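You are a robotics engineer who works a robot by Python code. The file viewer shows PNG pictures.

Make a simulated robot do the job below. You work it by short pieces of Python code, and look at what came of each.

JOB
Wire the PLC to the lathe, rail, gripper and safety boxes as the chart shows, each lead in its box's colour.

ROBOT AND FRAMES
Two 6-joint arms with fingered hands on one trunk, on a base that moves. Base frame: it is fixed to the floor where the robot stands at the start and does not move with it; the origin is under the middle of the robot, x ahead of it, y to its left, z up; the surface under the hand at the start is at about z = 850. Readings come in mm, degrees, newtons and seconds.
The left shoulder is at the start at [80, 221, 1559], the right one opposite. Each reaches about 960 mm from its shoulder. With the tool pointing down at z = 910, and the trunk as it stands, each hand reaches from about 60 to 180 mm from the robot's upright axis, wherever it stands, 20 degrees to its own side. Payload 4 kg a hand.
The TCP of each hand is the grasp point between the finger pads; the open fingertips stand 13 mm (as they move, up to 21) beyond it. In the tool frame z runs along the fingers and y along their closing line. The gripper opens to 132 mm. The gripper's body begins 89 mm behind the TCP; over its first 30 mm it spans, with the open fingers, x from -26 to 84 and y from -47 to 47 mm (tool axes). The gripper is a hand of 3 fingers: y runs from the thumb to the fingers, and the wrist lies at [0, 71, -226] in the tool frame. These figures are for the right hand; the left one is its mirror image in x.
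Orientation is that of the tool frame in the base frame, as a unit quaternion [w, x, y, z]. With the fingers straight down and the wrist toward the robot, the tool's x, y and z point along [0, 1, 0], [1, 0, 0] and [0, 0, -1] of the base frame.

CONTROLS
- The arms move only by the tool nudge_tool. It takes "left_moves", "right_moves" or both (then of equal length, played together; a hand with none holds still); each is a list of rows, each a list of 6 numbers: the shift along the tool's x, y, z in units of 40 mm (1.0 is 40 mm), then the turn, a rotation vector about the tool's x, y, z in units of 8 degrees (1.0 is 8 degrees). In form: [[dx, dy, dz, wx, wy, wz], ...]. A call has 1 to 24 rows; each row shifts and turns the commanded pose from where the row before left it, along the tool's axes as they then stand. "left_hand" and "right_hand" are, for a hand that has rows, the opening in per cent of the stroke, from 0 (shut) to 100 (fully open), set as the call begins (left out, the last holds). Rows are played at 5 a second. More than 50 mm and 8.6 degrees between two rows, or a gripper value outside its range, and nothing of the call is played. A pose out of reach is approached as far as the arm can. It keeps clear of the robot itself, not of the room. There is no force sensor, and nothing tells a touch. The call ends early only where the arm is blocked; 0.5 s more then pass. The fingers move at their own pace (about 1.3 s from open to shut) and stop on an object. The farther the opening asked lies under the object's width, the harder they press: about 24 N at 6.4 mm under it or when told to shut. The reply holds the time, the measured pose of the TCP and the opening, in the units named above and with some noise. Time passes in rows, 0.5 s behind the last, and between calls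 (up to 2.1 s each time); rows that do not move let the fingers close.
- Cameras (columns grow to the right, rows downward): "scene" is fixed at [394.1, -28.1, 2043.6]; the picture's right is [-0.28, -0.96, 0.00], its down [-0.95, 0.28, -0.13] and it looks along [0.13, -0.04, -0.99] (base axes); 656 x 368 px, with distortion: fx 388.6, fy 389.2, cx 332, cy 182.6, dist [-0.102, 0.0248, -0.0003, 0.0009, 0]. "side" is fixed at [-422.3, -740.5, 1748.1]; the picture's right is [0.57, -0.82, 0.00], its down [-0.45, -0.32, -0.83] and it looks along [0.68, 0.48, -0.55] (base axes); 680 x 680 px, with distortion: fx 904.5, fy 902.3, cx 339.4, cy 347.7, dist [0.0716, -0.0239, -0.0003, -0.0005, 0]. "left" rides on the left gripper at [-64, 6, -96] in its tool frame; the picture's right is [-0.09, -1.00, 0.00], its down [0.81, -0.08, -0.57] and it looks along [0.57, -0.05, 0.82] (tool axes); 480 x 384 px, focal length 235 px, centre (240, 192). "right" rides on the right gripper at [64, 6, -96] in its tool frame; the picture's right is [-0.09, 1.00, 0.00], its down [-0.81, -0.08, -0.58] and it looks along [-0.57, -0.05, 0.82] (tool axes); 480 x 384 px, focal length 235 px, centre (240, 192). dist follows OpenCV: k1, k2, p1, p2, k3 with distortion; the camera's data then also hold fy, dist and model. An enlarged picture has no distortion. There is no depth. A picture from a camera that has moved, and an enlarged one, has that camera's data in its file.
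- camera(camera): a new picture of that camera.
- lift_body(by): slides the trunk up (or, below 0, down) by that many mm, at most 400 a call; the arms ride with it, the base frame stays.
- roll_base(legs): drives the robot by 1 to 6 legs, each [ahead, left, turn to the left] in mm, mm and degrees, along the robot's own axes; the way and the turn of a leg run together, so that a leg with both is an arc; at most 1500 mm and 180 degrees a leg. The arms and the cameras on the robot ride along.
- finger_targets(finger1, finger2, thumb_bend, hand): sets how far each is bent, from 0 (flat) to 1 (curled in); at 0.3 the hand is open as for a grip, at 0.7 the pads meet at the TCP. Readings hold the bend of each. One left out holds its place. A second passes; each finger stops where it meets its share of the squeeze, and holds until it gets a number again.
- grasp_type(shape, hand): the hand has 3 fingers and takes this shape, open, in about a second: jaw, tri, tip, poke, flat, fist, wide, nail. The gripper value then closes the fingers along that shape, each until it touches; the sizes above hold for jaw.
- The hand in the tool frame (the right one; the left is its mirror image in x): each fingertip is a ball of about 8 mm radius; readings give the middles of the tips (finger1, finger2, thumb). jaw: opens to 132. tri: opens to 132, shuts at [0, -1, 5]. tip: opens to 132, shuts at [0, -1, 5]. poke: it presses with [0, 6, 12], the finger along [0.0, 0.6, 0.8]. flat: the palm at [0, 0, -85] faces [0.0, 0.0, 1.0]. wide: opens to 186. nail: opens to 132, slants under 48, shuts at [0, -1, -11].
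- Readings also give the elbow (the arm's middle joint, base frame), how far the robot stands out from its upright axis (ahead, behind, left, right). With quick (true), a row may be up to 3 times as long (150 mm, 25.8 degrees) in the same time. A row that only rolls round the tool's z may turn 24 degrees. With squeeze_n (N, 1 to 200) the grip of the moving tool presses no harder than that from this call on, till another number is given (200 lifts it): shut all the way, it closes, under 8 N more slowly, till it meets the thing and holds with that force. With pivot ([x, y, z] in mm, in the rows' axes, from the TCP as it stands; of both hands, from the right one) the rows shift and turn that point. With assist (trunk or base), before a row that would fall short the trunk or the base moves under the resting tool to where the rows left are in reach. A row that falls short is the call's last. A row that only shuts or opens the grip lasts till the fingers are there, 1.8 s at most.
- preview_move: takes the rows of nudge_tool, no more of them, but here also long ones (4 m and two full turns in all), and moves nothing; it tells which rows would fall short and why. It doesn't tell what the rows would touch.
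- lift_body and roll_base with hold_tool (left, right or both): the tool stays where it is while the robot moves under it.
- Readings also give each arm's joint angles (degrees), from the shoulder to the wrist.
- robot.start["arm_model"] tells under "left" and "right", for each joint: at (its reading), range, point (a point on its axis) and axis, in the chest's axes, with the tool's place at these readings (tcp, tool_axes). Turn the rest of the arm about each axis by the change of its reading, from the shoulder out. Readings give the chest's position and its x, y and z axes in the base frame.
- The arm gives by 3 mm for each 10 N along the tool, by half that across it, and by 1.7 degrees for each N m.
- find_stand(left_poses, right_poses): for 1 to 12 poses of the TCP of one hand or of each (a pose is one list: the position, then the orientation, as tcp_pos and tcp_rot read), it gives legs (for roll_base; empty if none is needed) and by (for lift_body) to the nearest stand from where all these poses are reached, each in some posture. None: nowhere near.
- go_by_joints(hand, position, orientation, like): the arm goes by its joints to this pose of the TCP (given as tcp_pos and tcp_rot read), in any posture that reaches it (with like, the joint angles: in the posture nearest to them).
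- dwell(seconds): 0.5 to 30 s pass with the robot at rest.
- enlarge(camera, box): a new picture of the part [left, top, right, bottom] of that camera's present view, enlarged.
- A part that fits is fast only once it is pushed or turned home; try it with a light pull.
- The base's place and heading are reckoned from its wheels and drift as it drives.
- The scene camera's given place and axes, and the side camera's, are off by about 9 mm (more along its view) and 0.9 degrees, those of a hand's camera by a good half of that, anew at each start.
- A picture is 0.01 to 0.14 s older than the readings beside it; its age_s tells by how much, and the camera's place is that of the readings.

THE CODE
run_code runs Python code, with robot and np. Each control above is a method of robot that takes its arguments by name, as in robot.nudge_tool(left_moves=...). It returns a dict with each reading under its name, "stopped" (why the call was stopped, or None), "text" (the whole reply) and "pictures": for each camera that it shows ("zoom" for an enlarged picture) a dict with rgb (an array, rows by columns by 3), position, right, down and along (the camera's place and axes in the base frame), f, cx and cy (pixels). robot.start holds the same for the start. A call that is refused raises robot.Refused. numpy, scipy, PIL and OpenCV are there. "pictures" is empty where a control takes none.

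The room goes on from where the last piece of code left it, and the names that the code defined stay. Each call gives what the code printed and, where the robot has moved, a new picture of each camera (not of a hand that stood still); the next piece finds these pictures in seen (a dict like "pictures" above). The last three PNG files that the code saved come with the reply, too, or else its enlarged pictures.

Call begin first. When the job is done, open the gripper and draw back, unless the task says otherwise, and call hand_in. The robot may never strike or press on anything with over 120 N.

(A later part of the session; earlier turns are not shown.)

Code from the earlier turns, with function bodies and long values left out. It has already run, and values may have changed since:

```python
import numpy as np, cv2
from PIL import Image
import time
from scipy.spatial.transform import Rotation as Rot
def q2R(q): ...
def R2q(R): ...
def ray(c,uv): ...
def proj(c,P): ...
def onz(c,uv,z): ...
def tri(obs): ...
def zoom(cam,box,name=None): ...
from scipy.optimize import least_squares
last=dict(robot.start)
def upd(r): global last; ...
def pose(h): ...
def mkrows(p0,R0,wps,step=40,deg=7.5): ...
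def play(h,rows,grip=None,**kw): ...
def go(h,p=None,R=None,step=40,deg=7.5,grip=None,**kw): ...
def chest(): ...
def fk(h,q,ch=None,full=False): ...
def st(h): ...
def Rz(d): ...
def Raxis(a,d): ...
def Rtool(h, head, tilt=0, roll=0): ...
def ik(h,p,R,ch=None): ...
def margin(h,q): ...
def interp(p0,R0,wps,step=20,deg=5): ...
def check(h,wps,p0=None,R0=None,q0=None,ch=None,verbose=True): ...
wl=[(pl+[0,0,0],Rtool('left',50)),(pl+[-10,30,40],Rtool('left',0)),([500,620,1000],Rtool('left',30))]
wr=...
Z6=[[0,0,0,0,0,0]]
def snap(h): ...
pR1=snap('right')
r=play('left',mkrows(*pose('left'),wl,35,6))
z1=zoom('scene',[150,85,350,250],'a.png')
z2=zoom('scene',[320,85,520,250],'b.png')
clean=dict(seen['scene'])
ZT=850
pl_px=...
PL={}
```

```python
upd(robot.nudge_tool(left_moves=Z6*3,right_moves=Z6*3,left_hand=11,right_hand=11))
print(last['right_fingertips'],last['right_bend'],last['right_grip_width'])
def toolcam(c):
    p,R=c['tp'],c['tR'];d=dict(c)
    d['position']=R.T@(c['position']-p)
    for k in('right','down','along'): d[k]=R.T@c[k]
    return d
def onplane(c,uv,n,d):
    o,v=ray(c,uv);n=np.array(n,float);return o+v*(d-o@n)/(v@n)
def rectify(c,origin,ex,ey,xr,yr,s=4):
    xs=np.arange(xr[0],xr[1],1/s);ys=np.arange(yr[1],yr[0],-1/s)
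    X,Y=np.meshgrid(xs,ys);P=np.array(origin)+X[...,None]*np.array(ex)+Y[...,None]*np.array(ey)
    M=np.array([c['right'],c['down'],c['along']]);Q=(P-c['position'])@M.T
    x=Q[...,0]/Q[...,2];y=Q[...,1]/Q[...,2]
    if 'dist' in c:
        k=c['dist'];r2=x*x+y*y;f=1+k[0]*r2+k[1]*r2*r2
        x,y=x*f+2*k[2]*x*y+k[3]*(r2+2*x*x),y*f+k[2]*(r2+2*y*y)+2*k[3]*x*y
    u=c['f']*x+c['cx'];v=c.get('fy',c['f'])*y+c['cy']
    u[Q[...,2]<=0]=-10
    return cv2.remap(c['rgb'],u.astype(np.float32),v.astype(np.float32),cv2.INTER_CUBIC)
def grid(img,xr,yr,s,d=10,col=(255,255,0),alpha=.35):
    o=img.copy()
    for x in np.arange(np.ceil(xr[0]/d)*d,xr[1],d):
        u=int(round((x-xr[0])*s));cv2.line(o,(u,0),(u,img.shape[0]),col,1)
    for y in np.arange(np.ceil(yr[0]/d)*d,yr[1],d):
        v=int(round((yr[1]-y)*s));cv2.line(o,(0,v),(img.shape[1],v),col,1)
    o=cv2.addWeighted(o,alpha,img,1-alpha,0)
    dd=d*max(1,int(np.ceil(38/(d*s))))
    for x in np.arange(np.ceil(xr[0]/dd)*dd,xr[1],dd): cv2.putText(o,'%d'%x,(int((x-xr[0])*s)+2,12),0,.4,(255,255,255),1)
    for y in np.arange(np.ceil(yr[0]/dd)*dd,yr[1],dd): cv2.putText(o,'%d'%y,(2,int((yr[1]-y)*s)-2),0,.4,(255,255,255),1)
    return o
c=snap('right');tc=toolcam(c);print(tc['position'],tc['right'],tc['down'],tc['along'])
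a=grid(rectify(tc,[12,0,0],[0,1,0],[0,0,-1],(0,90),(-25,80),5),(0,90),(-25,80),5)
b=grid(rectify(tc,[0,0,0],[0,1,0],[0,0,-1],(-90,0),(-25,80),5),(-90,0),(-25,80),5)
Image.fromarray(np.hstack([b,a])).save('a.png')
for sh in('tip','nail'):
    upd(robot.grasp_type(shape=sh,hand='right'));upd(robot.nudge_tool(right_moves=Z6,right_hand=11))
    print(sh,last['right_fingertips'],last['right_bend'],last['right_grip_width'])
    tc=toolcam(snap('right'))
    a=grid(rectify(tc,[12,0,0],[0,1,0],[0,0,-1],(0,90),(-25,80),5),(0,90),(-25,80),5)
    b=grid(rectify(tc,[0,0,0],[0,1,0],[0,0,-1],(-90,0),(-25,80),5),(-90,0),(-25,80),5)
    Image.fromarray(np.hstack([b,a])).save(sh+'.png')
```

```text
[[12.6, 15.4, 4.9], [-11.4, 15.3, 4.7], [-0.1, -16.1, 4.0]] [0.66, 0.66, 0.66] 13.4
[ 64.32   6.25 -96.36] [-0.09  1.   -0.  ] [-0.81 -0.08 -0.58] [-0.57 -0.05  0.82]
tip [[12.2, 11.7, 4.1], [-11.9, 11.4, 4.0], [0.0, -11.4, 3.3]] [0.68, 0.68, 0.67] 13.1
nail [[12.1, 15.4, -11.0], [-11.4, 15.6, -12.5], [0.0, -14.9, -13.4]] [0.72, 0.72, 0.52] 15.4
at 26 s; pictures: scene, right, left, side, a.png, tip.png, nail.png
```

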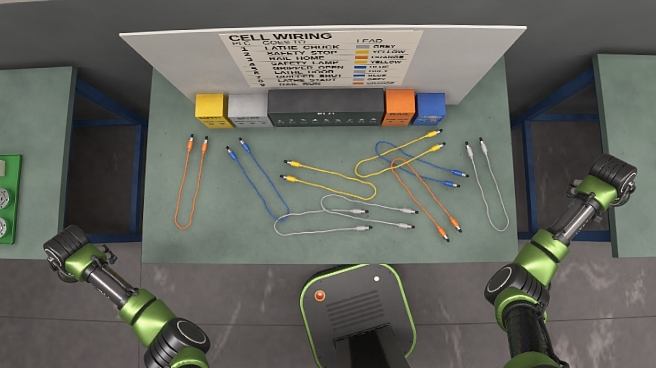

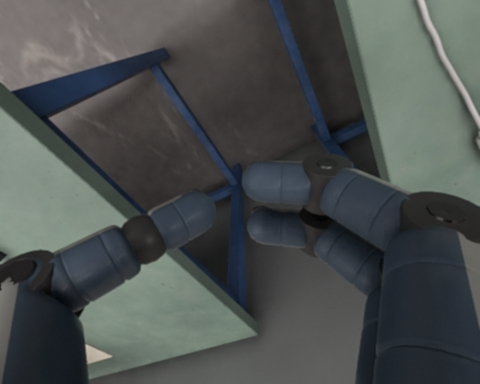

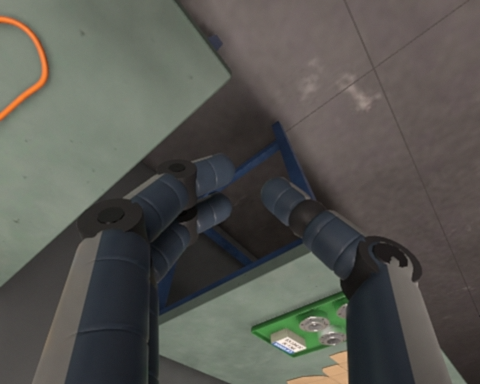

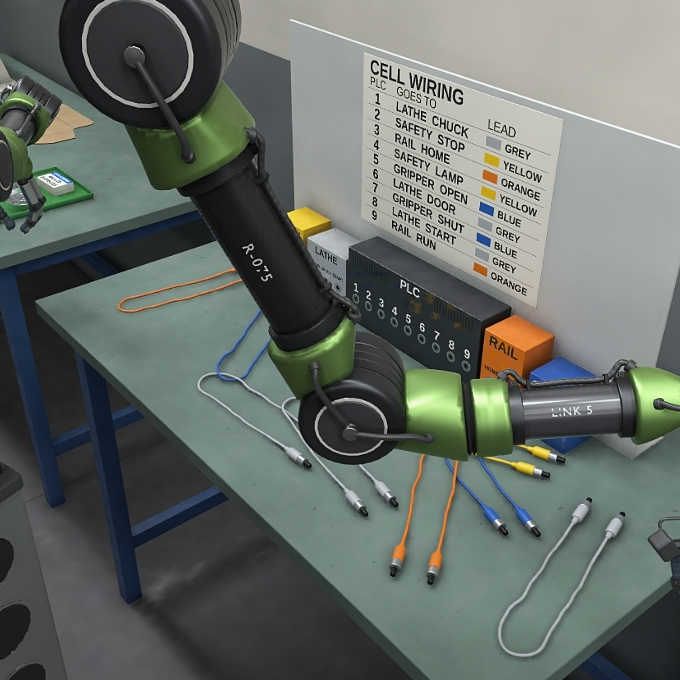

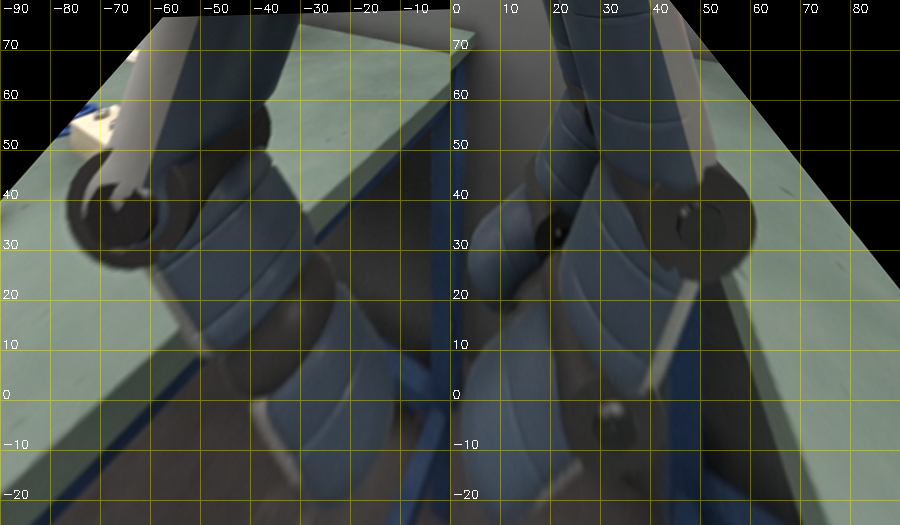

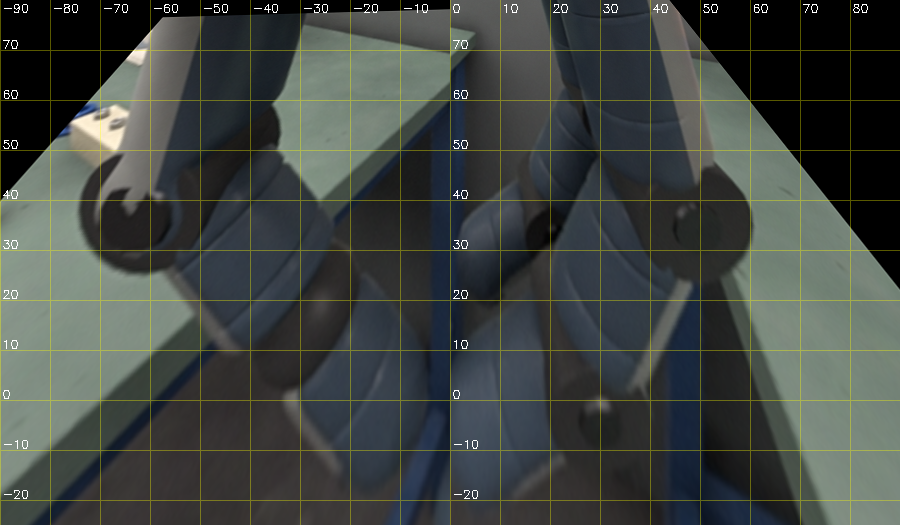

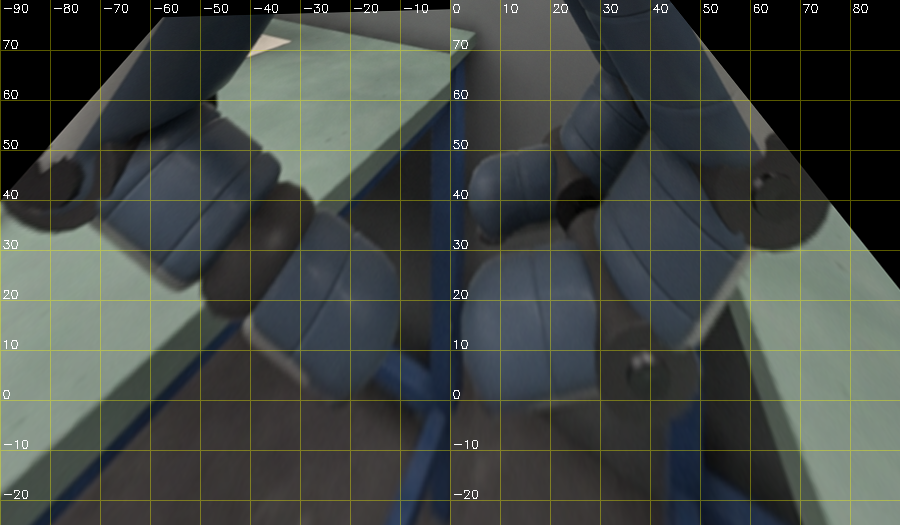

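```python
upd(robot.grasp_type(shape='jaw',hand='right'))
upd(robot.nudge_tool(left_moves=Z6*3,right_moves=Z6*3,left_hand=25,right_hand=25))
print(onz(clean,(370,337),350),onz(clean,(355,264),350))
r=upd(robot.roll_base(legs=[[0,0,-15.7],[120,0,0]]))
print(r['text'])
```

```text
[-63.98 -63.3  350.  ] [248.73 -88.92 350.  ]
clock: 32.7
left_tcp_pos: [761.1, 434.0, 998.6]
left_tcp_rot: [-0.001, 0.992, 0.125, 0.0]
left_grip_width: 33.1
left_shape: jaw
left_bend: [0.6, 0.6, 0.6]
left_fingertips: [[-12.3, 25.2, 4.9], [12.1, 25.3, 4.5], [-0.5, -24.3, 4.5]]
left_joint angles: [36.9, 30.4, 0.0, 61.0, -39.7, -86.5, -96.3]
left_elbow: [457.2, 241.1, 1254.1]
right_tcp_pos: [212.6, -786.0, 1002.2]
right_tcp_rot: [0.001, 0.466, 0.885, 0.0]
right_grip_width: 33.6
right_shape: jaw
right_bend: [0.6, 0.6, 0.6]
right_fingertips: [[12.0, 24.6, 5.2], [-12.5, 23.9, 5.5], [-0.1, -24.9, 4.0]]
right_joint angles: [58.3, 18.6, 0.0, 79.8, -37.6, -84.9, -109.4]
right_elbow: [172.7, -416.1, 1215.8]
trunk travel left (down, up): [-811.0, 29.0]
robot x, y, heading: [112.4, -31.8, -15.9]
stands out: [597.0, 290.0, 685.0, 759.0]
chest position: [115.6, -31.1, 1559.5]
chest axes: [[0.9632, -0.2687, -0.0014], [0.2687, 0.9632, 0.0002], [0.0013, -0.0005, 1.0]]
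at 33 s; pictures: scene, right, left, side
```

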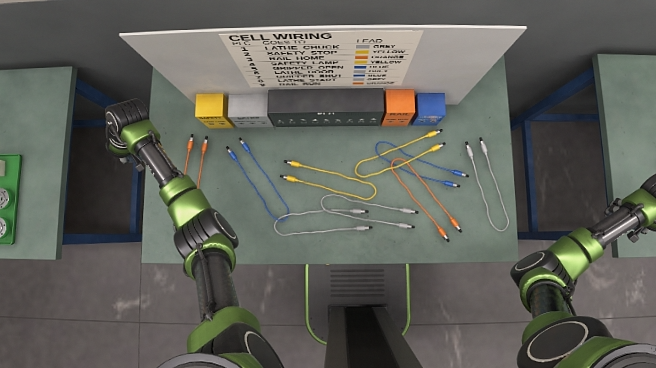

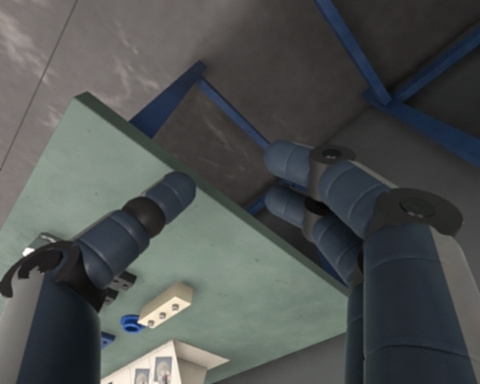

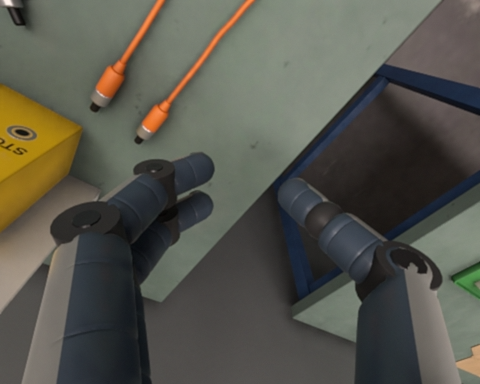

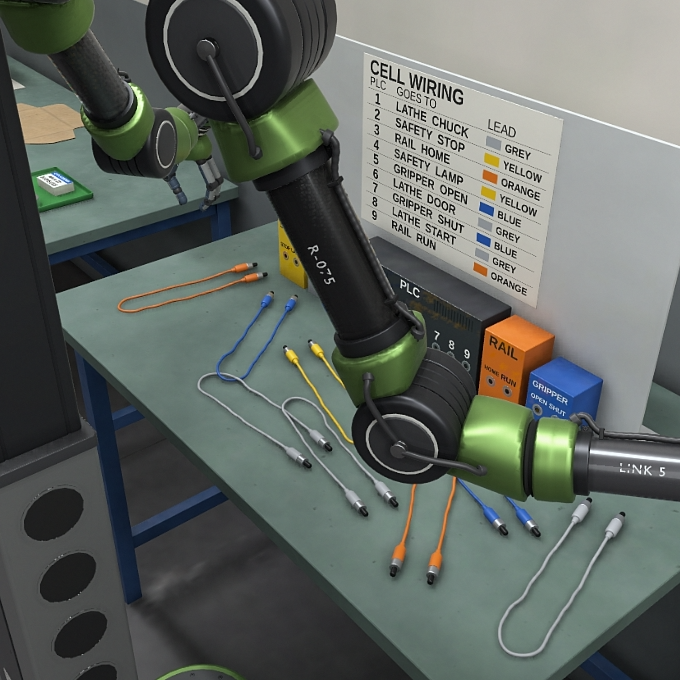

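```python
BF={'H':-15.8,'t':np.zeros(3)}   # bench frame in reading frame
def b2w(p): return Rz(BF['H'])@np.array(p,float)+BF['t']
def w2b(p): return Rz(-BF['H'])@(np.array(p,float)-BF['t'])
def RB(h,head=0,tilt=0,roll=0): return Rtool(h,head+BF['H'],tilt,roll)
def mv(h,wps,step=35,deg=6,grip=None,minm=1,**kw):
    m,q=check(h,wps,verbose=False)
    if m<minm: check(h,wps);raise Exception('margin')
    return play(h,mkrows(*pose(h),wps,step,deg),grip,**kw)
def stb(h):
    p,R=pose(h);Rb=Rz(-BF['H'])@R;print(h,'bench',w2b(p),'x',Rb[:,0],'z',Rb[:,2],'q',last[h+'_joint angles'],'w',last[h+'_grip_width'])
stb('right');stb('left')
mv('right',[(b2w([560,-450,990]),RB('right',-10)),(b2w([620,-100,960]),RB('right',0)),(b2w([660,-60,940]),RB('right',0))],grip=100)
stb('right')
c=snap('right')
z=zoom('right',[120,160,360,352],'a.png');print({a:b for a,b in z.items() if a!='rgb'},z['rgb'].shape)
```

```text
right bench [ 418.58 -698.42 1002.2 ] x [-0.77  0.64 -0.  ] z [ 0. -0. -1.] q [58.3, 18.6, 0.0, 79.8, -37.6, -84.9, -109.4] w 33.6
left bench [614.17 624.84 998.6 ] x [0.86 0.5  0.  ] z [-0.  0. -1.] q [36.9, 30.4, 0.0, 61.0, -39.7, -86.5, -96.3] w 33.1
right bench [662.66 -59.21 939.2 ] x [-1.  0.  0.] z [-0.  0. -1.] q [-26.3, 22.4, 0.0, 64.0, -36.2, -103.9, -66.7] w 131.6
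{'position': array([ 561.7, -214.4, 1037.6]), 'right': array([0.36, 0.93, 0.  ]), 'down': array([ 0.76, -0.3 ,  0.57]), 'along': array([ 0.54, -0.21, -0.82]), 'f': 470.0, 'cx': 240.0, 'cy': 64.0, 'age_s': 0.096} (384, 480, 3)
at 38 s; pictures: scene, right, side, a.png
```

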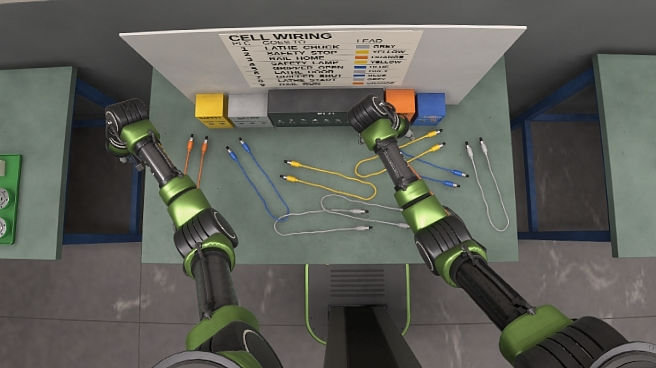

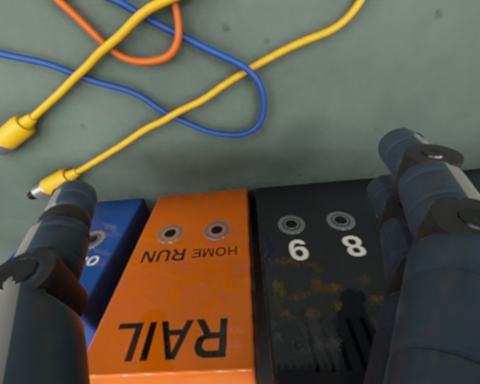

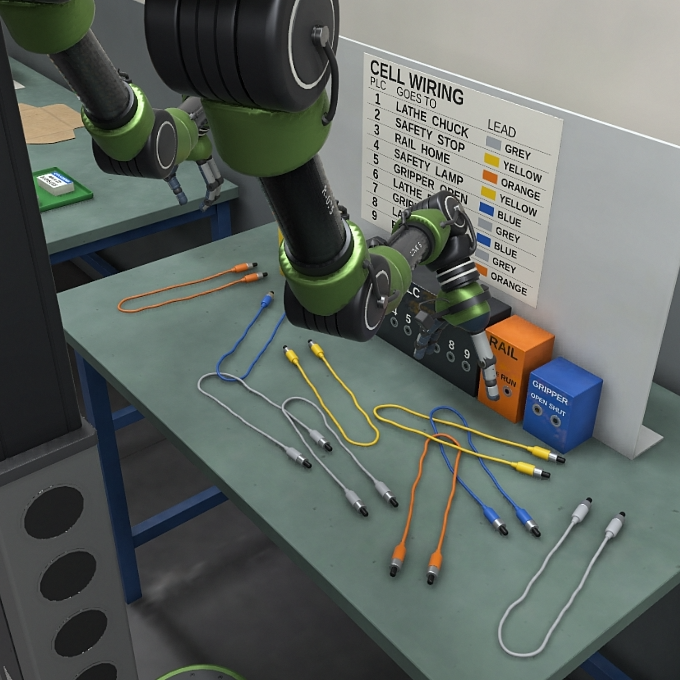

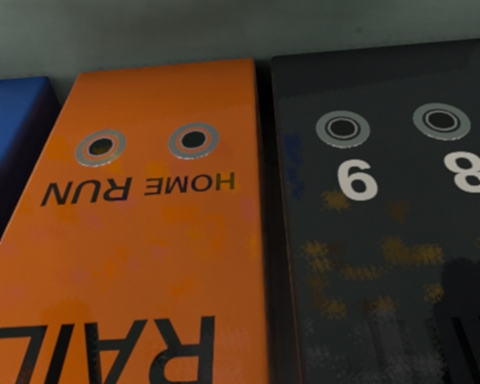

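```python
def campose(c): return np.array(c['position'],float),np.c_[c['right'],c['down'],c['along']]
for i in range(5):
    c=robot.camera(camera='right');print(c.keys() if i==0 else '',c['pictures']['right']['position'],c['pictures']['right']['along']*100,c.get('right_tcp_pos'),c.get('clock'))
for i in range(6):
    r=upd(robot.dwell(seconds=.5));c=robot.camera(camera='right')['pictures']['right'];print(r['right_tcp_pos'],r['right_tcp_rot'],c['position'],c['along']*100,r['clock'])
z=zoom('right',[270,195,350,259],'a.png');print({a:b for a,b in z.items() if a!='rgb'},z['rgb'].shape)
z=zoom('right',[155,200,235,264],'b.png')
z=zoom('side',[440,335,520,415],'c.png')
```

```text
dict_keys(['stopped', 'text', 'taken', 'pictures']) [ 561.7 -214.4 1037.6] [ 53.52 -20.85 -81.85] None None
 [ 561.7 -214.4 1037.6] [ 53.52 -20.85 -81.85] None None
 [ 561.7 -214.4 1037.6] [ 53.52 -20.85 -81.85] None None
 [ 561.7 -214.4 1037.6] [ 53.52 -20.85 -81.85] None None
 [ 561.7 -214.4 1037.6] [ 53.52 -20.85 -81.85] None None
[621.4, -236.4, 939.4] [-0.002, 0.139, 0.99, 0.001] [ 562.9 -213.5 1035.6] [ 53.23 -20.89 -82.04] 38.4
[621.4, -236.4, 939.3] [-0.002, 0.139, 0.99, 0.001] [ 562.9 -213.5 1035.5] [ 53.2  -20.88 -82.06] 38.9
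[621.3, -236.5, 939.4] [-0.002, 0.139, 0.99, 0.001] [ 562.8 -213.5 1035.6] [ 53.22 -20.87 -82.05] 39.4
[621.3, -236.5, 939.4] [-0.002, 0.139, 0.99, 0.001] [ 562.8 -213.5 1035.6] [ 53.22 -20.88 -82.05] 40.0
[621.3, -236.5, 939.4] [-0.002, 0.139, 0.99, 0.001] [ 562.8 -213.5 1035.6] [ 53.21 -20.88 -82.05] 40.5
[621.3, -236.5, 939.4] [-0.002, 0.139, 0.99, 0.001] [ 562.8 -213.5 1035.6] [ 53.22 -20.88 -82.05] 41.0
{'position': array([ 562.8, -213.5, 1035.6]), 'right': array([ 0.36,  0.93, -0.  ]), 'down': array([ 0.76, -0.3 ,  0.57]), 'along': array([ 0.53, -0.21, -0.82]), 'f': 1410.1, 'cx': -180.0, 'cy': -18.0, 'age_s': 0.066} (384, 480, 3)
at 41 s; pictures: scene, side, a.png, b.png, c.png
```

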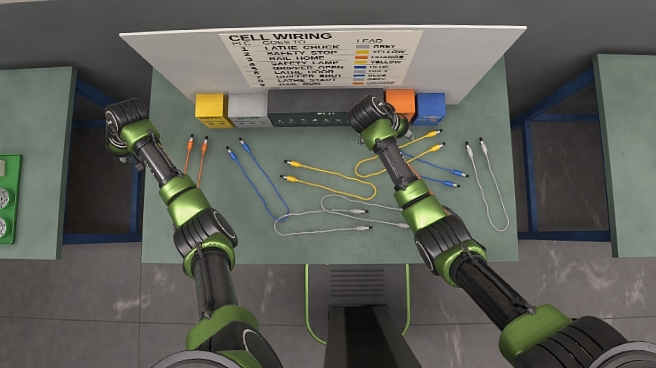

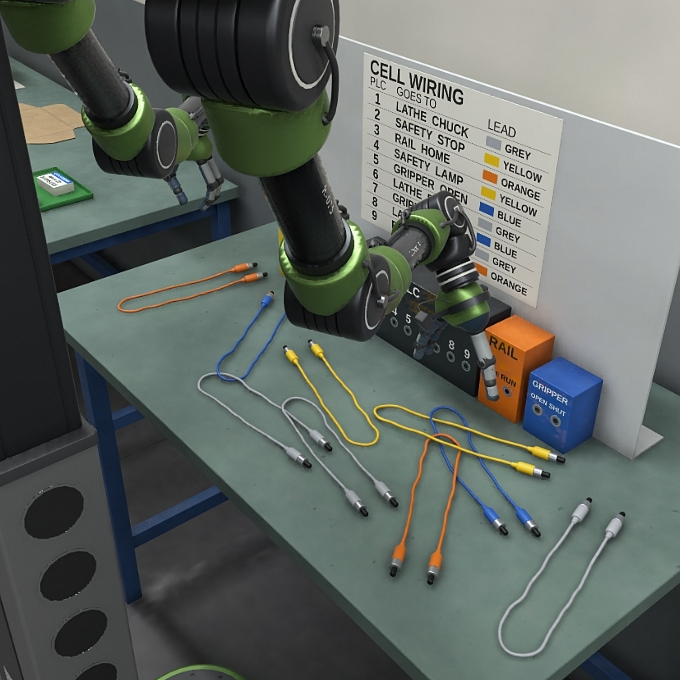

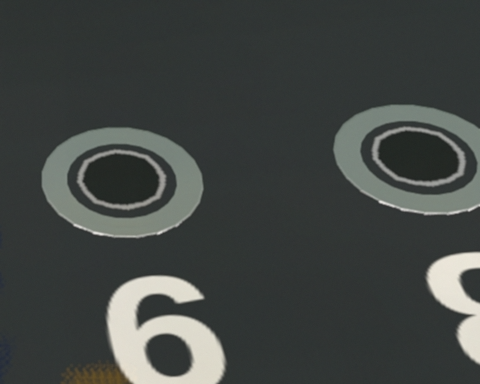

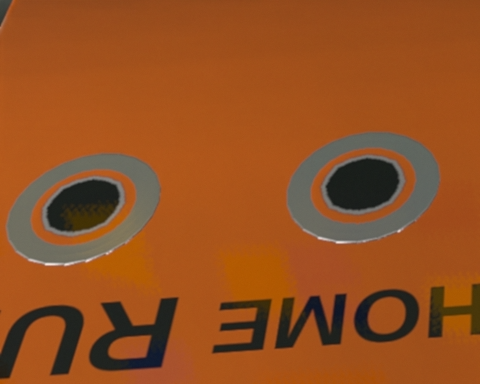

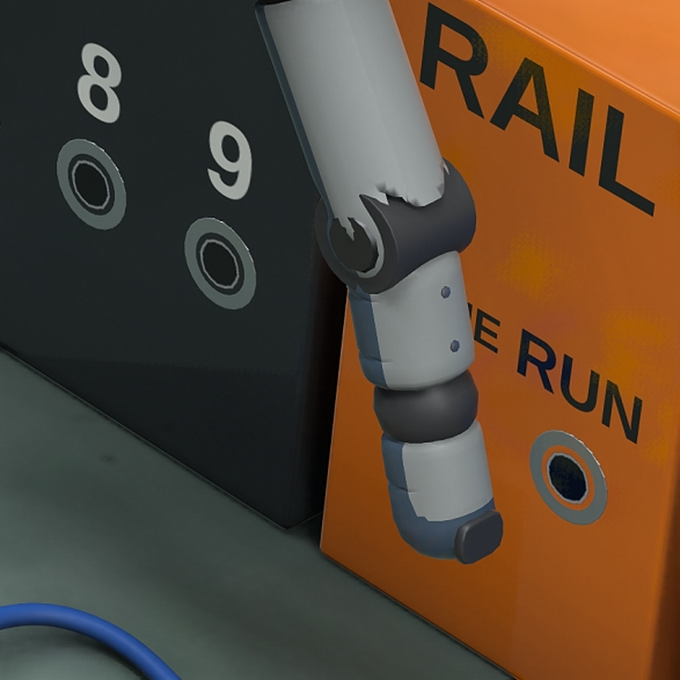

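```python
c=snap('right');tc=toolcam(c);print(tc['position'],tc['right']*100,tc['down']*100,tc['along']*100)
def benchcam(c):
    d=dict(c);R=Rz(-BF['H']);d['position']=w2b(c['position'])
    for k in('right','down','along'): d[k]=R@np.array(c[k])
    return d
bc=benchcam(c)
for uv in[(291,224),(341,220),(216,230),(170,234)]: print(onplane(bc,uv,[1,0,0],729))
print(onplane(bc,(256,189),[0,0,1],850),onplane(bc,(367,180),[0,0,1],850),onplane(bc,(247,189),[0,0,1],850))
z=zoom('right',[220,170,380,298]);bz=benchcam(z)
im=grid(rectify(bz,[729,0,0],[0,-1,0],[0,0,1],(-20,100),(870,950),7),(-20,100),(870,950),7);Image.fromarray(im).save('a.png')
zs=zoom('side',[270,215,590,430],'b.png')
```

```text
[ 62.98   6.14 -95.93] [-9.45 99.55  0.11] [-81.44  -7.66 -57.52] [-57.26  -5.53  81.8 ]
[729.   -24.7  898.64]
[729.    13.94 898.2 ]
[729.   -84.12 899.33]
[ 729.   -121.36  900.13]
[726.38 -49.33 850.  ] [726.36  53.94 850.  ] [725.55 -57.87 850.  ]
at 41 s; pictures: a.png, b.png
```

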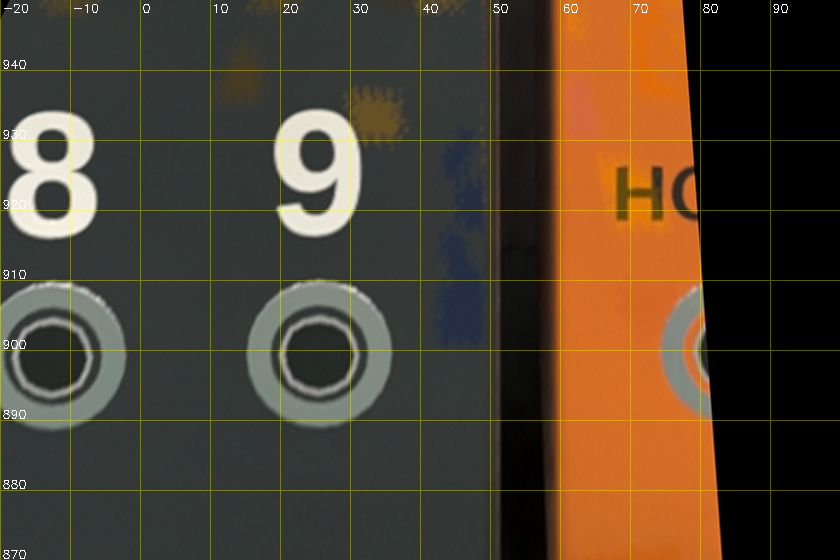

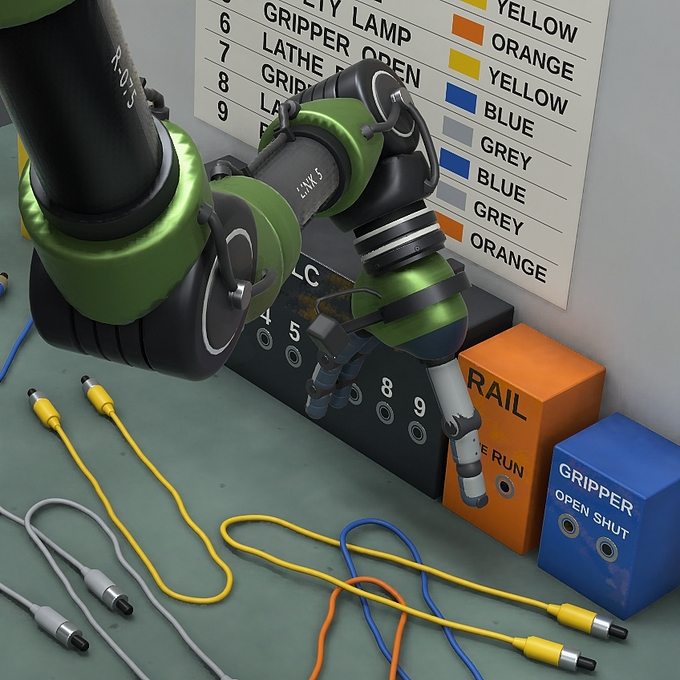

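```python
from scipy import ndimage as ndi
def circfit(P,w=None):
    A=np.c_[2*P,np.ones(len(P))];b=(P**2).sum(1);s=np.linalg.lstsq(A,b,rcond=None)[0]
    return s[:2],np.sqrt(s[2]+s[0]**2+s[1]**2)
def findring(bz,P,search=7,rs=(9.0,9.4,9.8,10.2,10.6),s=8,dbg=None):
    H=search+13
    im=rectify(bz,P,[0,-1,0],[0,0,1],(-H,H),(-H,H),s)
    valid=ndi.binary_erosion(im.sum(2)>0,iterations=5)
    f=cv2.GaussianBlur(im.astype(np.float32),(0,0),1.2)
    gx=cv2.Sobel(f,cv2.CV_32F,1,0)/8;gy=cv2.Sobel(f,cv2.CV_32F,0,1)/8
    a=(gx*gx).sum(2);b=(gy*gy).sum(2);cc=(gx*gy).sum(2);m=a+b+6
    C2=(a-b)/m*valid;S2=2*cc/m*valid
    best=(-9,)
    for r in rs:
        n=int(12*s);Y,X=np.mgrid[-n:n+1,-n:n+1];Rr=np.hypot(X,Y)/s;th=np.arctan2(Y,X)
        w=np.exp(-((Rr-r)/.2)**2);w/=w.sum();w2=np.exp(-((Rr-r*.67)/.2)**2);w=.6*w+.4*w2/w2.sum()
        sc=cv2.filter2D(C2.astype(np.float32),-1,(w*np.cos(2*th)).astype(np.float32))+cv2.filter2D(S2.astype(np.float32),-1,(w*np.sin(2*th)).astype(np.float32))
        k=int(13*s);sub=sc[k:-k,k:-k];i,j=np.unravel_index(sub.argmax(),sub.shape)
        if sub[i,j]>best[0]: best=(float(sub[i,j]),j+k,i+k,r)
    sc,cx,cy,r=best;G=np.sqrt(a+b);res=[]
    th=np.radians(np.arange(0,360,4))
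    for rr,skip in((r,True),(r*.67,False)):
        t=np.arange(-.55,.56,.05);pts=[]
        for h in th:
            if skip and np.sin(h)<-.72: continue
            xs=cx+(rr+t)*s*np.cos(h);ys=cy+(rr+t)*s*np.sin(h);g=ndi.map_coordinates(G*valid,[ys,xs],order=1)
            k=g.argmax()
            if k in(0,len(t)-1) or g[k]<2: continue
            w=np.clip(g-.6*g[k],0,None);w[np.abs(np.arange(len(t))-k)>5]=0;pts.append([(xs*w).sum()/w.sum(),(ys*w).sum()/w.sum()])
        pts=np.array(pts)
        if len(pts)<20: return None
        keep=np.ones(len(pts),bool)
        for thr in(.4,.25,.18):
            c0,r0=circfit(pts[keep]);e=np.abs(np.hypot(*(pts-c0).T)-r0)/s;keep=e<thr
            if keep.sum()<15: return None
        res.append((c0,r0/s,keep.sum()))
    c0=(res[0][0]+res[1][0])/2
    if dbg is not None:
        o=im.copy()
        for cq,rq,_ in res: cv2.circle(o,(int(cq[0]*16),int(cq[1]*16)),int(rq*s*16),(255,0,255),1,cv2.LINE_AA,4)
        dbg.append(o)
    Q=np.array(P)+np.array([0,-(c0[0]/s-H),H-c0[1]/s])
    return dict(P=Q,score=sc,r=res[0][1],ri=res[1][1],n=res[0][2]+res[1][2],dc=np.linalg.norm(res[0][0]-res[1][0])/s)
def zoomat(cam,uv,w=100,name=None):
    W,Hh={'left':(480,384),'right':(480,384),'scene':(656,368),'side':(680,680)}[cam];h=int(round(w*Hh/W))
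    x=int(np.clip(round(uv[0]-w/2),0,W-w));y=int(np.clip(round(uv[1]-h/2),0,Hh-h))
    return zoom(cam,[x,y,x+w,y+h],name)
SK={str(i):np.array([726,-24.5+(9-i)*37.,901.5]) for i in range(1,10)}
SK.update(HOME=np.array([726,-83,902.]),RUN=np.array([726,-119.5,902.]))
def ncoord(c,P):
    M=np.array([c['right'],c['down'],c['along']]);q=M@(P-c['position']);return q[:2]/q[2]
views=[]
def calview(h,names,search=7,dbg=None):
    upd(robot.dwell(seconds=.5));c=snap(h);bc=benchcam(c);ob={}
    for n in names:
        uv=proj(bc,SK[n])
        if not(15<uv[0]<465 and 15<uv[1]<370) or (SK[n]-bc['position'])@bc['along']<0: continue
        bz=benchcam(zoomat(h,uv,100));f=findring(bz,SK[n],search,dbg=dbg)
        if f and f['score']>.5 and f['n']>115 and f['dc']<.3: ob[n]=(ncoord(bz,f['P']),f)
    v=dict(h=h,tp=c['tp'],tR=c['tR'],cam=campose(c),ob=ob,rgb=c['rgb']);views.append(v)
    print(w2b(c['tp']),toolcam(c)['position'],{n:(list(np.round(o[1]['P'][1:],1).tolist()),round(float(o[1]['r']),2),round(o[1]['score'],2)) for n,o in ob.items()})
    return v
def tile(ims,n=5):
    ims=list(ims)
    while len(ims)%n: ims.append(np.zeros_like(ims[0]))
    return np.vstack([np.hstack(ims[i:i+n]) for i in range(0,len(ims),n)])
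t0=time.time();dbg=[];calview('right',['7','8','9','HOME','RUN'],dbg=dbg);print(time.time()-t0)
Image.fromarray(tile(dbg,3)).save('a.png')
```

```text
[662.22 -58.4  939.4 ] [ 62.98   6.14 -95.93] {'8': ([11.1, 902.4], 10.15, 0.95), '9': ([-26.1, 902.7], 10.11, 0.96), 'HOME': ([-83.7, 903.2], 10.03, 0.94), 'RUN': ([-120.6, 903.5], 10.01, 0.94)}
8.77803921699524
at 41 s; pictures: scene, side, a.png
```

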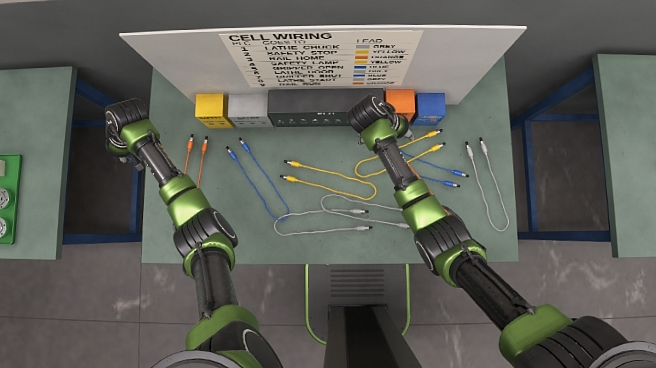

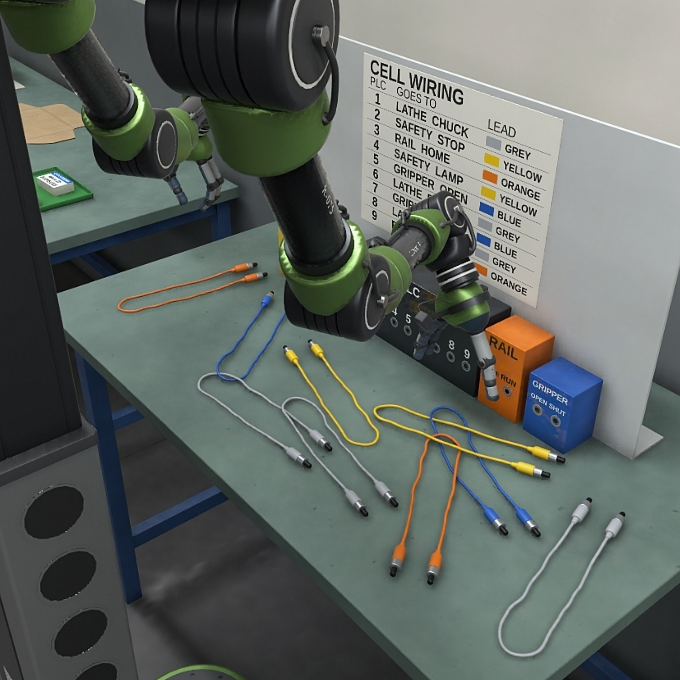

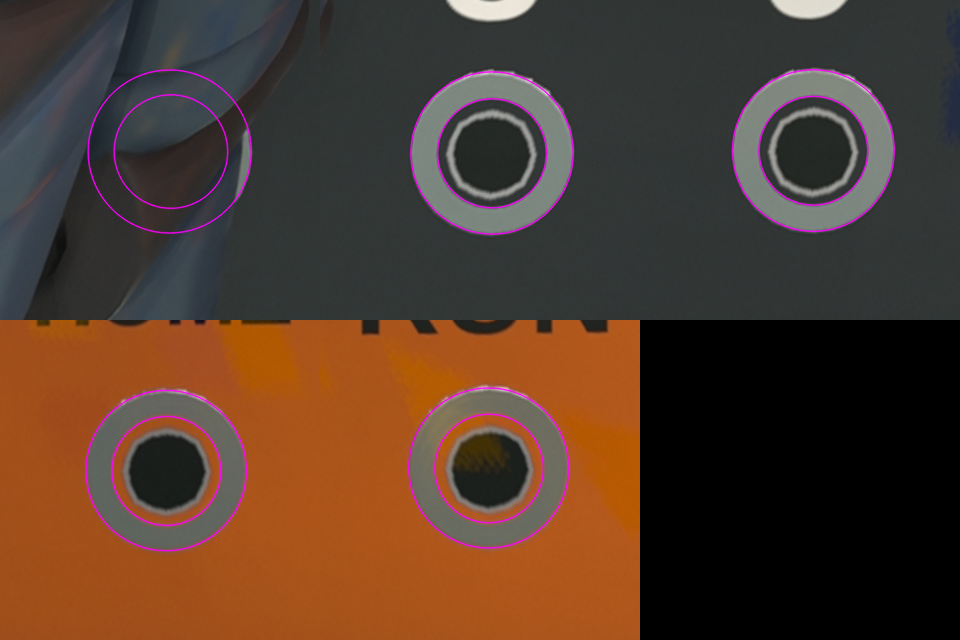

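```python
SK['OPEN']=np.array([726,-179,902.]);SK['SHUT']=np.array([726,-216,902.])
poses=[([675,-60,905],0,0,0),([675,-20,910],0,15,0),([640,-60,925],-22,0,0),([650,-110,925],0,0,24),([650,-40,925],0,10,-18),([640,-130,930],20,10,0),
([600,-120,930],0,30,0),([670,-150,920],0,30,10),([650,-170,960],-15,0,-12),([600,-20,900],0,15,0),([675,30,935],0,0,12),([640,60,930],-15,20,0)]
for p,hd,tl,rl in poses:
    wp=[(b2w(p),RB('right',hd,tl,rl))]
    m,_=check('right',wp,verbose=False)
    if m<2: print('skip',p,m);continue
    mv('right',wp)
    bc=benchcam(snap('right'))
    names=[n for n in SK if 90<proj(bc,SK[n])[0]<375]
    calview('right',names)
```

```text
[676.62 -61.18 905.6 ] [ 63.36   6.67 -96.71] {'8': ([13.0, 904.8], 10.24, 0.73), '9': ([-24.5, 905.2], 10.16, 0.97), 'HOME': ([-82.5, 905.7], 10.09, 0.95), 'RUN': ([-119.5, 906.0], 10.06, 0.93)}
[673.76 -21.67 909.6 ] [ 64.01   6.17 -97.62] {'7': ([46.5, 904.4], 10.23, 0.97), '8': ([8.9, 904.6], 10.19, 0.97), '9': ([-28.5, 904.9], 10.17, 0.97), 'HOME': ([-86.7, 905.4], 10.13, 0.96), 'RUN': ([-123.8, 905.6], 10.11, 0.84)}
[641.13 -59.17 926.8 ] [ 64.3    4.75 -96.3 ] {'9': ([-26.1, 904.0], 10.12, 0.96), 'HOME': ([-83.8, 904.4], 10.07, 0.94), 'RUN': ([-120.7, 904.7], 10.05, 0.94), 'OPEN': ([-184.7, 905.1], 10.02, 0.91), 'SHUT': ([-221.3, 905.3], 10.0, 0.89)}
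[ 648.16 -111.53  923.6 ] [ 63.9    7.7  -96.51] {'8': ([13.9, 903.1], 10.27, 0.85), '9': ([-23.4, 903.4], 10.12, 0.95), 'HOME': ([-81.0, 903.9], 10.0, 0.94), 'RUN': ([-117.8, 904.2], 9.97, 0.93), 'OPEN': ([-181.6, 904.8], 9.9, 0.94)}
[651.09 -38.89 922.9 ] [ 65.22   9.16 -97.63] {'8': ([13.4, 903.4], 10.11, 0.96), '9': ([-23.7, 903.7], 10.08, 0.96), 'HOME': ([-81.3, 904.1], 10.05, 0.95), 'RUN': ([-118.1, 904.4], 10.05, 0.95), 'OPEN': ([-182.1, 904.9], 10.05, 0.91)}
[ 640.01 -129.01  930.8 ] [ 64.82   6.48 -97.26] {'8': ([13.6, 903.7], 10.08, 0.94), '9': ([-23.2, 904.0], 10.03, 0.93), 'HOME': ([-80.3, 904.5], 9.93, 0.95), 'RUN': ([-116.8, 904.8], 9.92, 0.94), 'OPEN': ([-180.2, 905.4], 9.87, 0.94)}
[ 599.8  -120.96  931.7 ] [ 64.33   6.39 -95.97] {'9': ([-22.4, 902.7], 10.03, 0.95), 'HOME': ([-79.6, 903.1], 9.98, 0.95), 'RUN': ([-116.2, 903.3], 9.97, 0.95), 'OPEN': ([-180.0, 903.8], 9.97, 0.93), 'SHUT': ([-216.5, 904.1], 9.95, 0.93)}
[ 669.7  -148.36  919.5 ] [ 63.66   5.2  -94.96] {'HOME': ([-78.3, 900.6], 10.19, 0.96), 'RUN': ([-115.7, 901.0], 10.16, 0.96), 'OPEN': ([-180.8, 901.6], 10.12, 0.96), 'SHUT': ([-218.0, 902.0], 10.11, 0.95)}
skip [650, -170, 960] 1.4
[599.42 -21.92 901.3 ] [ 63.     6.38 -96.01] {'7': ([45.0, 906.2], 9.98, 0.93), '8': ([8.4, 906.5], 9.95, 0.94), '9': ([-28.1, 906.7], 9.94, 0.94), 'HOME': ([-84.8, 907.1], 9.9, 0.96), 'RUN': ([-121.2, 907.3], 9.88, 0.96)}
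[676.28  30.39 933.9 ] [ 64.16   6.41 -96.24] {'5': ([116.6, 901.8], 10.23, 0.94), '6': ([79.2, 902.2], 10.16, 0.73)}
[640.01  59.41 929.7 ] [ 65.19   6.81 -97.23] {'5': ([117.0, 902.9], 10.18, 0.97), '6': ([79.6, 903.2], 10.16, 0.97), '7': ([42.3, 903.5], 10.14, 0.89), 'HOME': ([-89.3, 904.6], 10.1, 0.95), 'RUN': ([-126.1, 904.9], 10.11, 0.92)}
at 66 s; pictures: scene, right, side, 173_zoom.png, 174_zoom.png, 175_zoom.png
```

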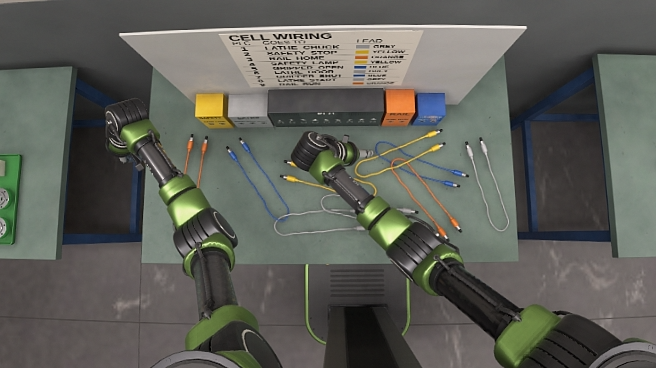

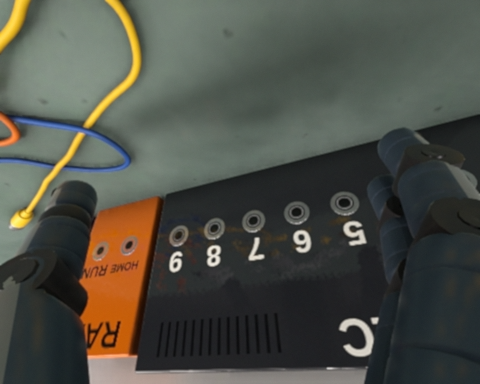

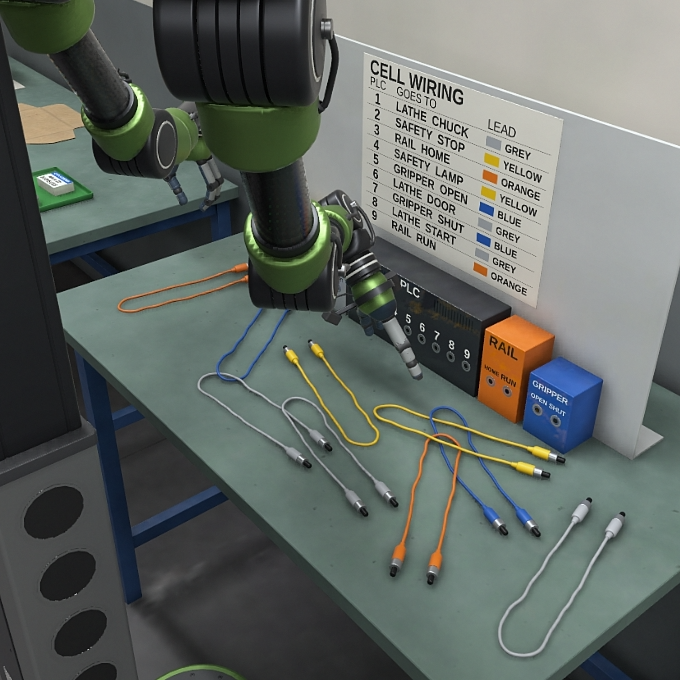

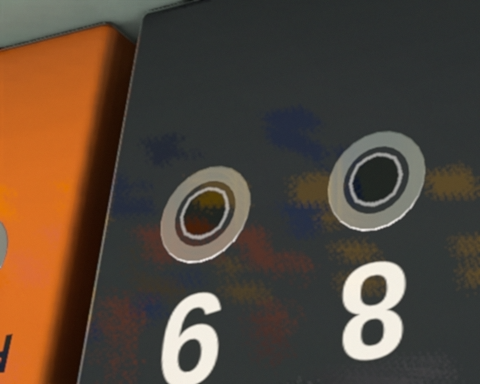

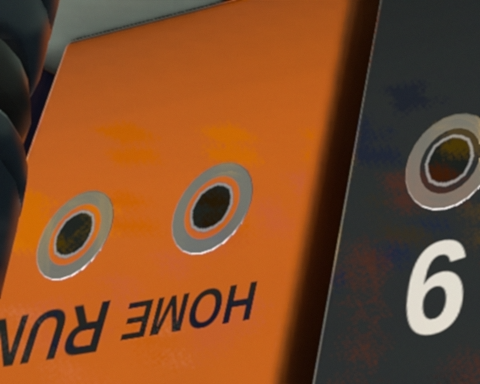

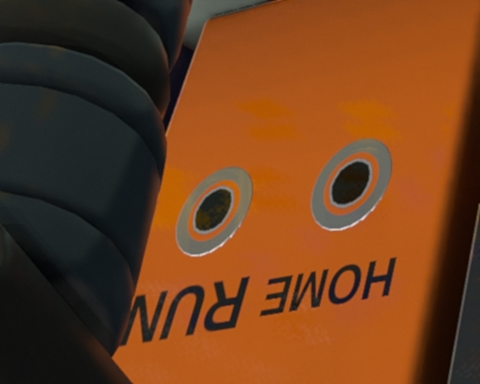

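```python
def nominal(h):
    vs=[v for v in views if v['h']==h]
    p=np.mean([v['tR'].T@(v['cam'][0]-v['tp']) for v in vs],0)
    R=Rot.from_matrix([v['tR'].T@v['cam'][1] for v in vs]).mean().as_matrix();return p,R
def BA(vs,hands,usecam=True,fscale=True):
    names=sorted({n for v in vs for n in v['ob']});NM={h:nominal(h) for h in hands}
    nh=len(hands);ns=len(names)
    def unpack(x):
        M={h:(NM[h][0]+x[7*i:7*i+3],NM[h][1]@Rot.from_rotvec(np.radians(x[7*i+3:7*i+6])).as_matrix(),1+x[7*i+6]) for i,h in enumerate(hands)}
        S_={n:x[7*nh+3*i:7*nh+3*i+3] for i,n in enumerate(names)};return M,S_,x[7*nh+3*ns:].reshape(-1,6)
    def res(x,parts=False):
        M,S_,D=unpack(x);r1=[];r2=[];r3=[]
        for v,d in zip(vs,D):
            p=v['tp']+d[:3];R=Rot.from_rotvec(np.radians(d[3:])).as_matrix()@v['tR'];mp,mR,fs=M[v['h']]
            cp=p+R@mp;cR=R@mR
            for n,(xy,f) in v['ob'].items():
                q=cR.T@(b2w(S_[n])-cp);r1+=list((fs*q[:2]/q[2]-xy)*235/.06)
            r2+=list(d[:3]/.5)+list(d[3:]/.1)
            if usecam:
                r3+=list((p+R@NM[v['h']][0]-v['cam'][0])/.7)+list(np.degrees(Rot.from_matrix(R@NM[v['h']][1]@v['cam'][1].T).as_rotvec())/.15)
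        pr=[]
        for i in range(nh): pr+=list(x[7*i:7*i+3]/4)+list(x[7*i+3:7*i+6]/.6)+[x[7*i+6]/(.01 if fscale else 1e-5)]
        pr+=[(S_[n][0]-np.mean([S_[k][0] for k in names]))/3 for n in names]
        if parts: return np.array(r1)*.06,D,np.array(r3)
        return np.r_[r1,r2,r3,pr]
    x0=np.r_[np.zeros(7*nh),np.concatenate([SK[n] for n in names]),np.zeros(6*len(vs))]
    s=least_squares(res,x0);M,S_,D=unpack(s.x);r1,D,r3=res(s.x,True)
    sd=np.sqrt(np.diag(np.linalg.inv(s.jac.T@s.jac)))
    print('px rms',r1.std(),'pose sd',D.std(0),'cam res',r3.reshape(-1,6).std(0)*[.7,.7,.7,.15,.15,.15] if usecam else '')
    for i,h in enumerate(hands): print(h,'nom',NM[h][0],'d',s.x[7*i:7*i+6],'f%',s.x[7*i+6]*100,'sd',sd[7*i:7*i+6],sd[7*i+6]*100)
    for n in sorted(names,key=lambda n:-S_[n][1]): print(n,S_[n])
    return M,S_
M,S_=BA(views,['right']);M,S_=BA(views,['right'],fscale=False)
```

```text
px rms 0.009853551694257333 pose sd [0.69 0.42 0.46 0.05 0.03 0.06] cam res [0.37 0.73 0.5  0.03 0.06 0.05]
right nom [ 64.08   6.52 -96.53] d [-4.42  2.51  9.79 -0.08 -0.    0.48] f% -0.17229333917140605 sd [0.65 0.72 0.82 0.12 0.1  0.12] 0.3409950116545456
5 [724.76 115.22 901.01]
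6 [724.55  79.93 901.09]
7 [723.34  45.01 901.69]
8 [723.33  10.03 901.66]
9 [723.29 -24.91 901.63]
HOME [723.19 -79.25 901.63]
RUN [ 723.11 -114.08  901.63]
OPEN [ 722.96 -174.66  901.66]
SHUT [ 722.92 -209.38  901.65]
px rms 0.009587257833840361 pose sd [0.7  0.41 0.46 0.05 0.03 0.06] cam res [0.37 0.73 0.51 0.03 0.06 0.05]
right nom [ 64.08   6.52 -96.53] d [-4.31  2.54  9.55 -0.09 -0.01  0.48] f% -1.480789823802738e-06 sd [0.61 0.72 0.67 0.11 0.1  0.12] 0.0009999962133839223
5 [724.81 115.19 901.05]
6 [724.58  79.89 901.15]
7 [723.37  44.97 901.75]
8 [723.38  10.01 901.71]
9 [723.33 -24.92 901.69]
HOME [723.22 -79.25 901.7 ]
RUN [ 723.15 -114.07  901.71]
OPEN [ 723.02 -174.64  901.72]
SHUT [ 722.99 -209.37  901.7 ]
at 66 s; pictures: none, as the robot has not moved
```

```python
MOUNT={'right':M['right']};NOM={'right':nominal('right')}
for n in S_: SK[n]=np.array([723.3,S_[n][1],901.7])
for i in range(1,10): SK[str(i)]=np.array([723.3,-24.95+(9-i)*35,901.7])
mv('right',[(b2w([560,-100,990]),RB('right',0,10)),(b2w([480,-450,1000]),RB('right',-10)),(b2w([380,-600,1000]),RB('right',-25))],grip=25)
mv('left',[(b2w([600,450,980]),RB('left',0,10)),(b2w([620,390,920]),RB('left',0,20))],grip=100)
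upd(robot.dwell(seconds=.5));c=snap('left');bc=benchcam(c);stb('left')
im=grid(rectify(bc,[723,0,0],[0,-1,0],[0,0,1],(-540,-220),(840,1000),3),(-540,-220),(840,1000),3);Image.fromarray(im).save('a.png')
```

```text
left bench [620.26 391.06 920.2 ] x [0.94 0.   0.34] z [ 0.34  0.   -0.94] q [15.8, -3.0, 0.0, 91.0, -37.9, -62.9, -88.6] w 131.2
at 74 s; pictures: scene, right, left, side, a.png
```

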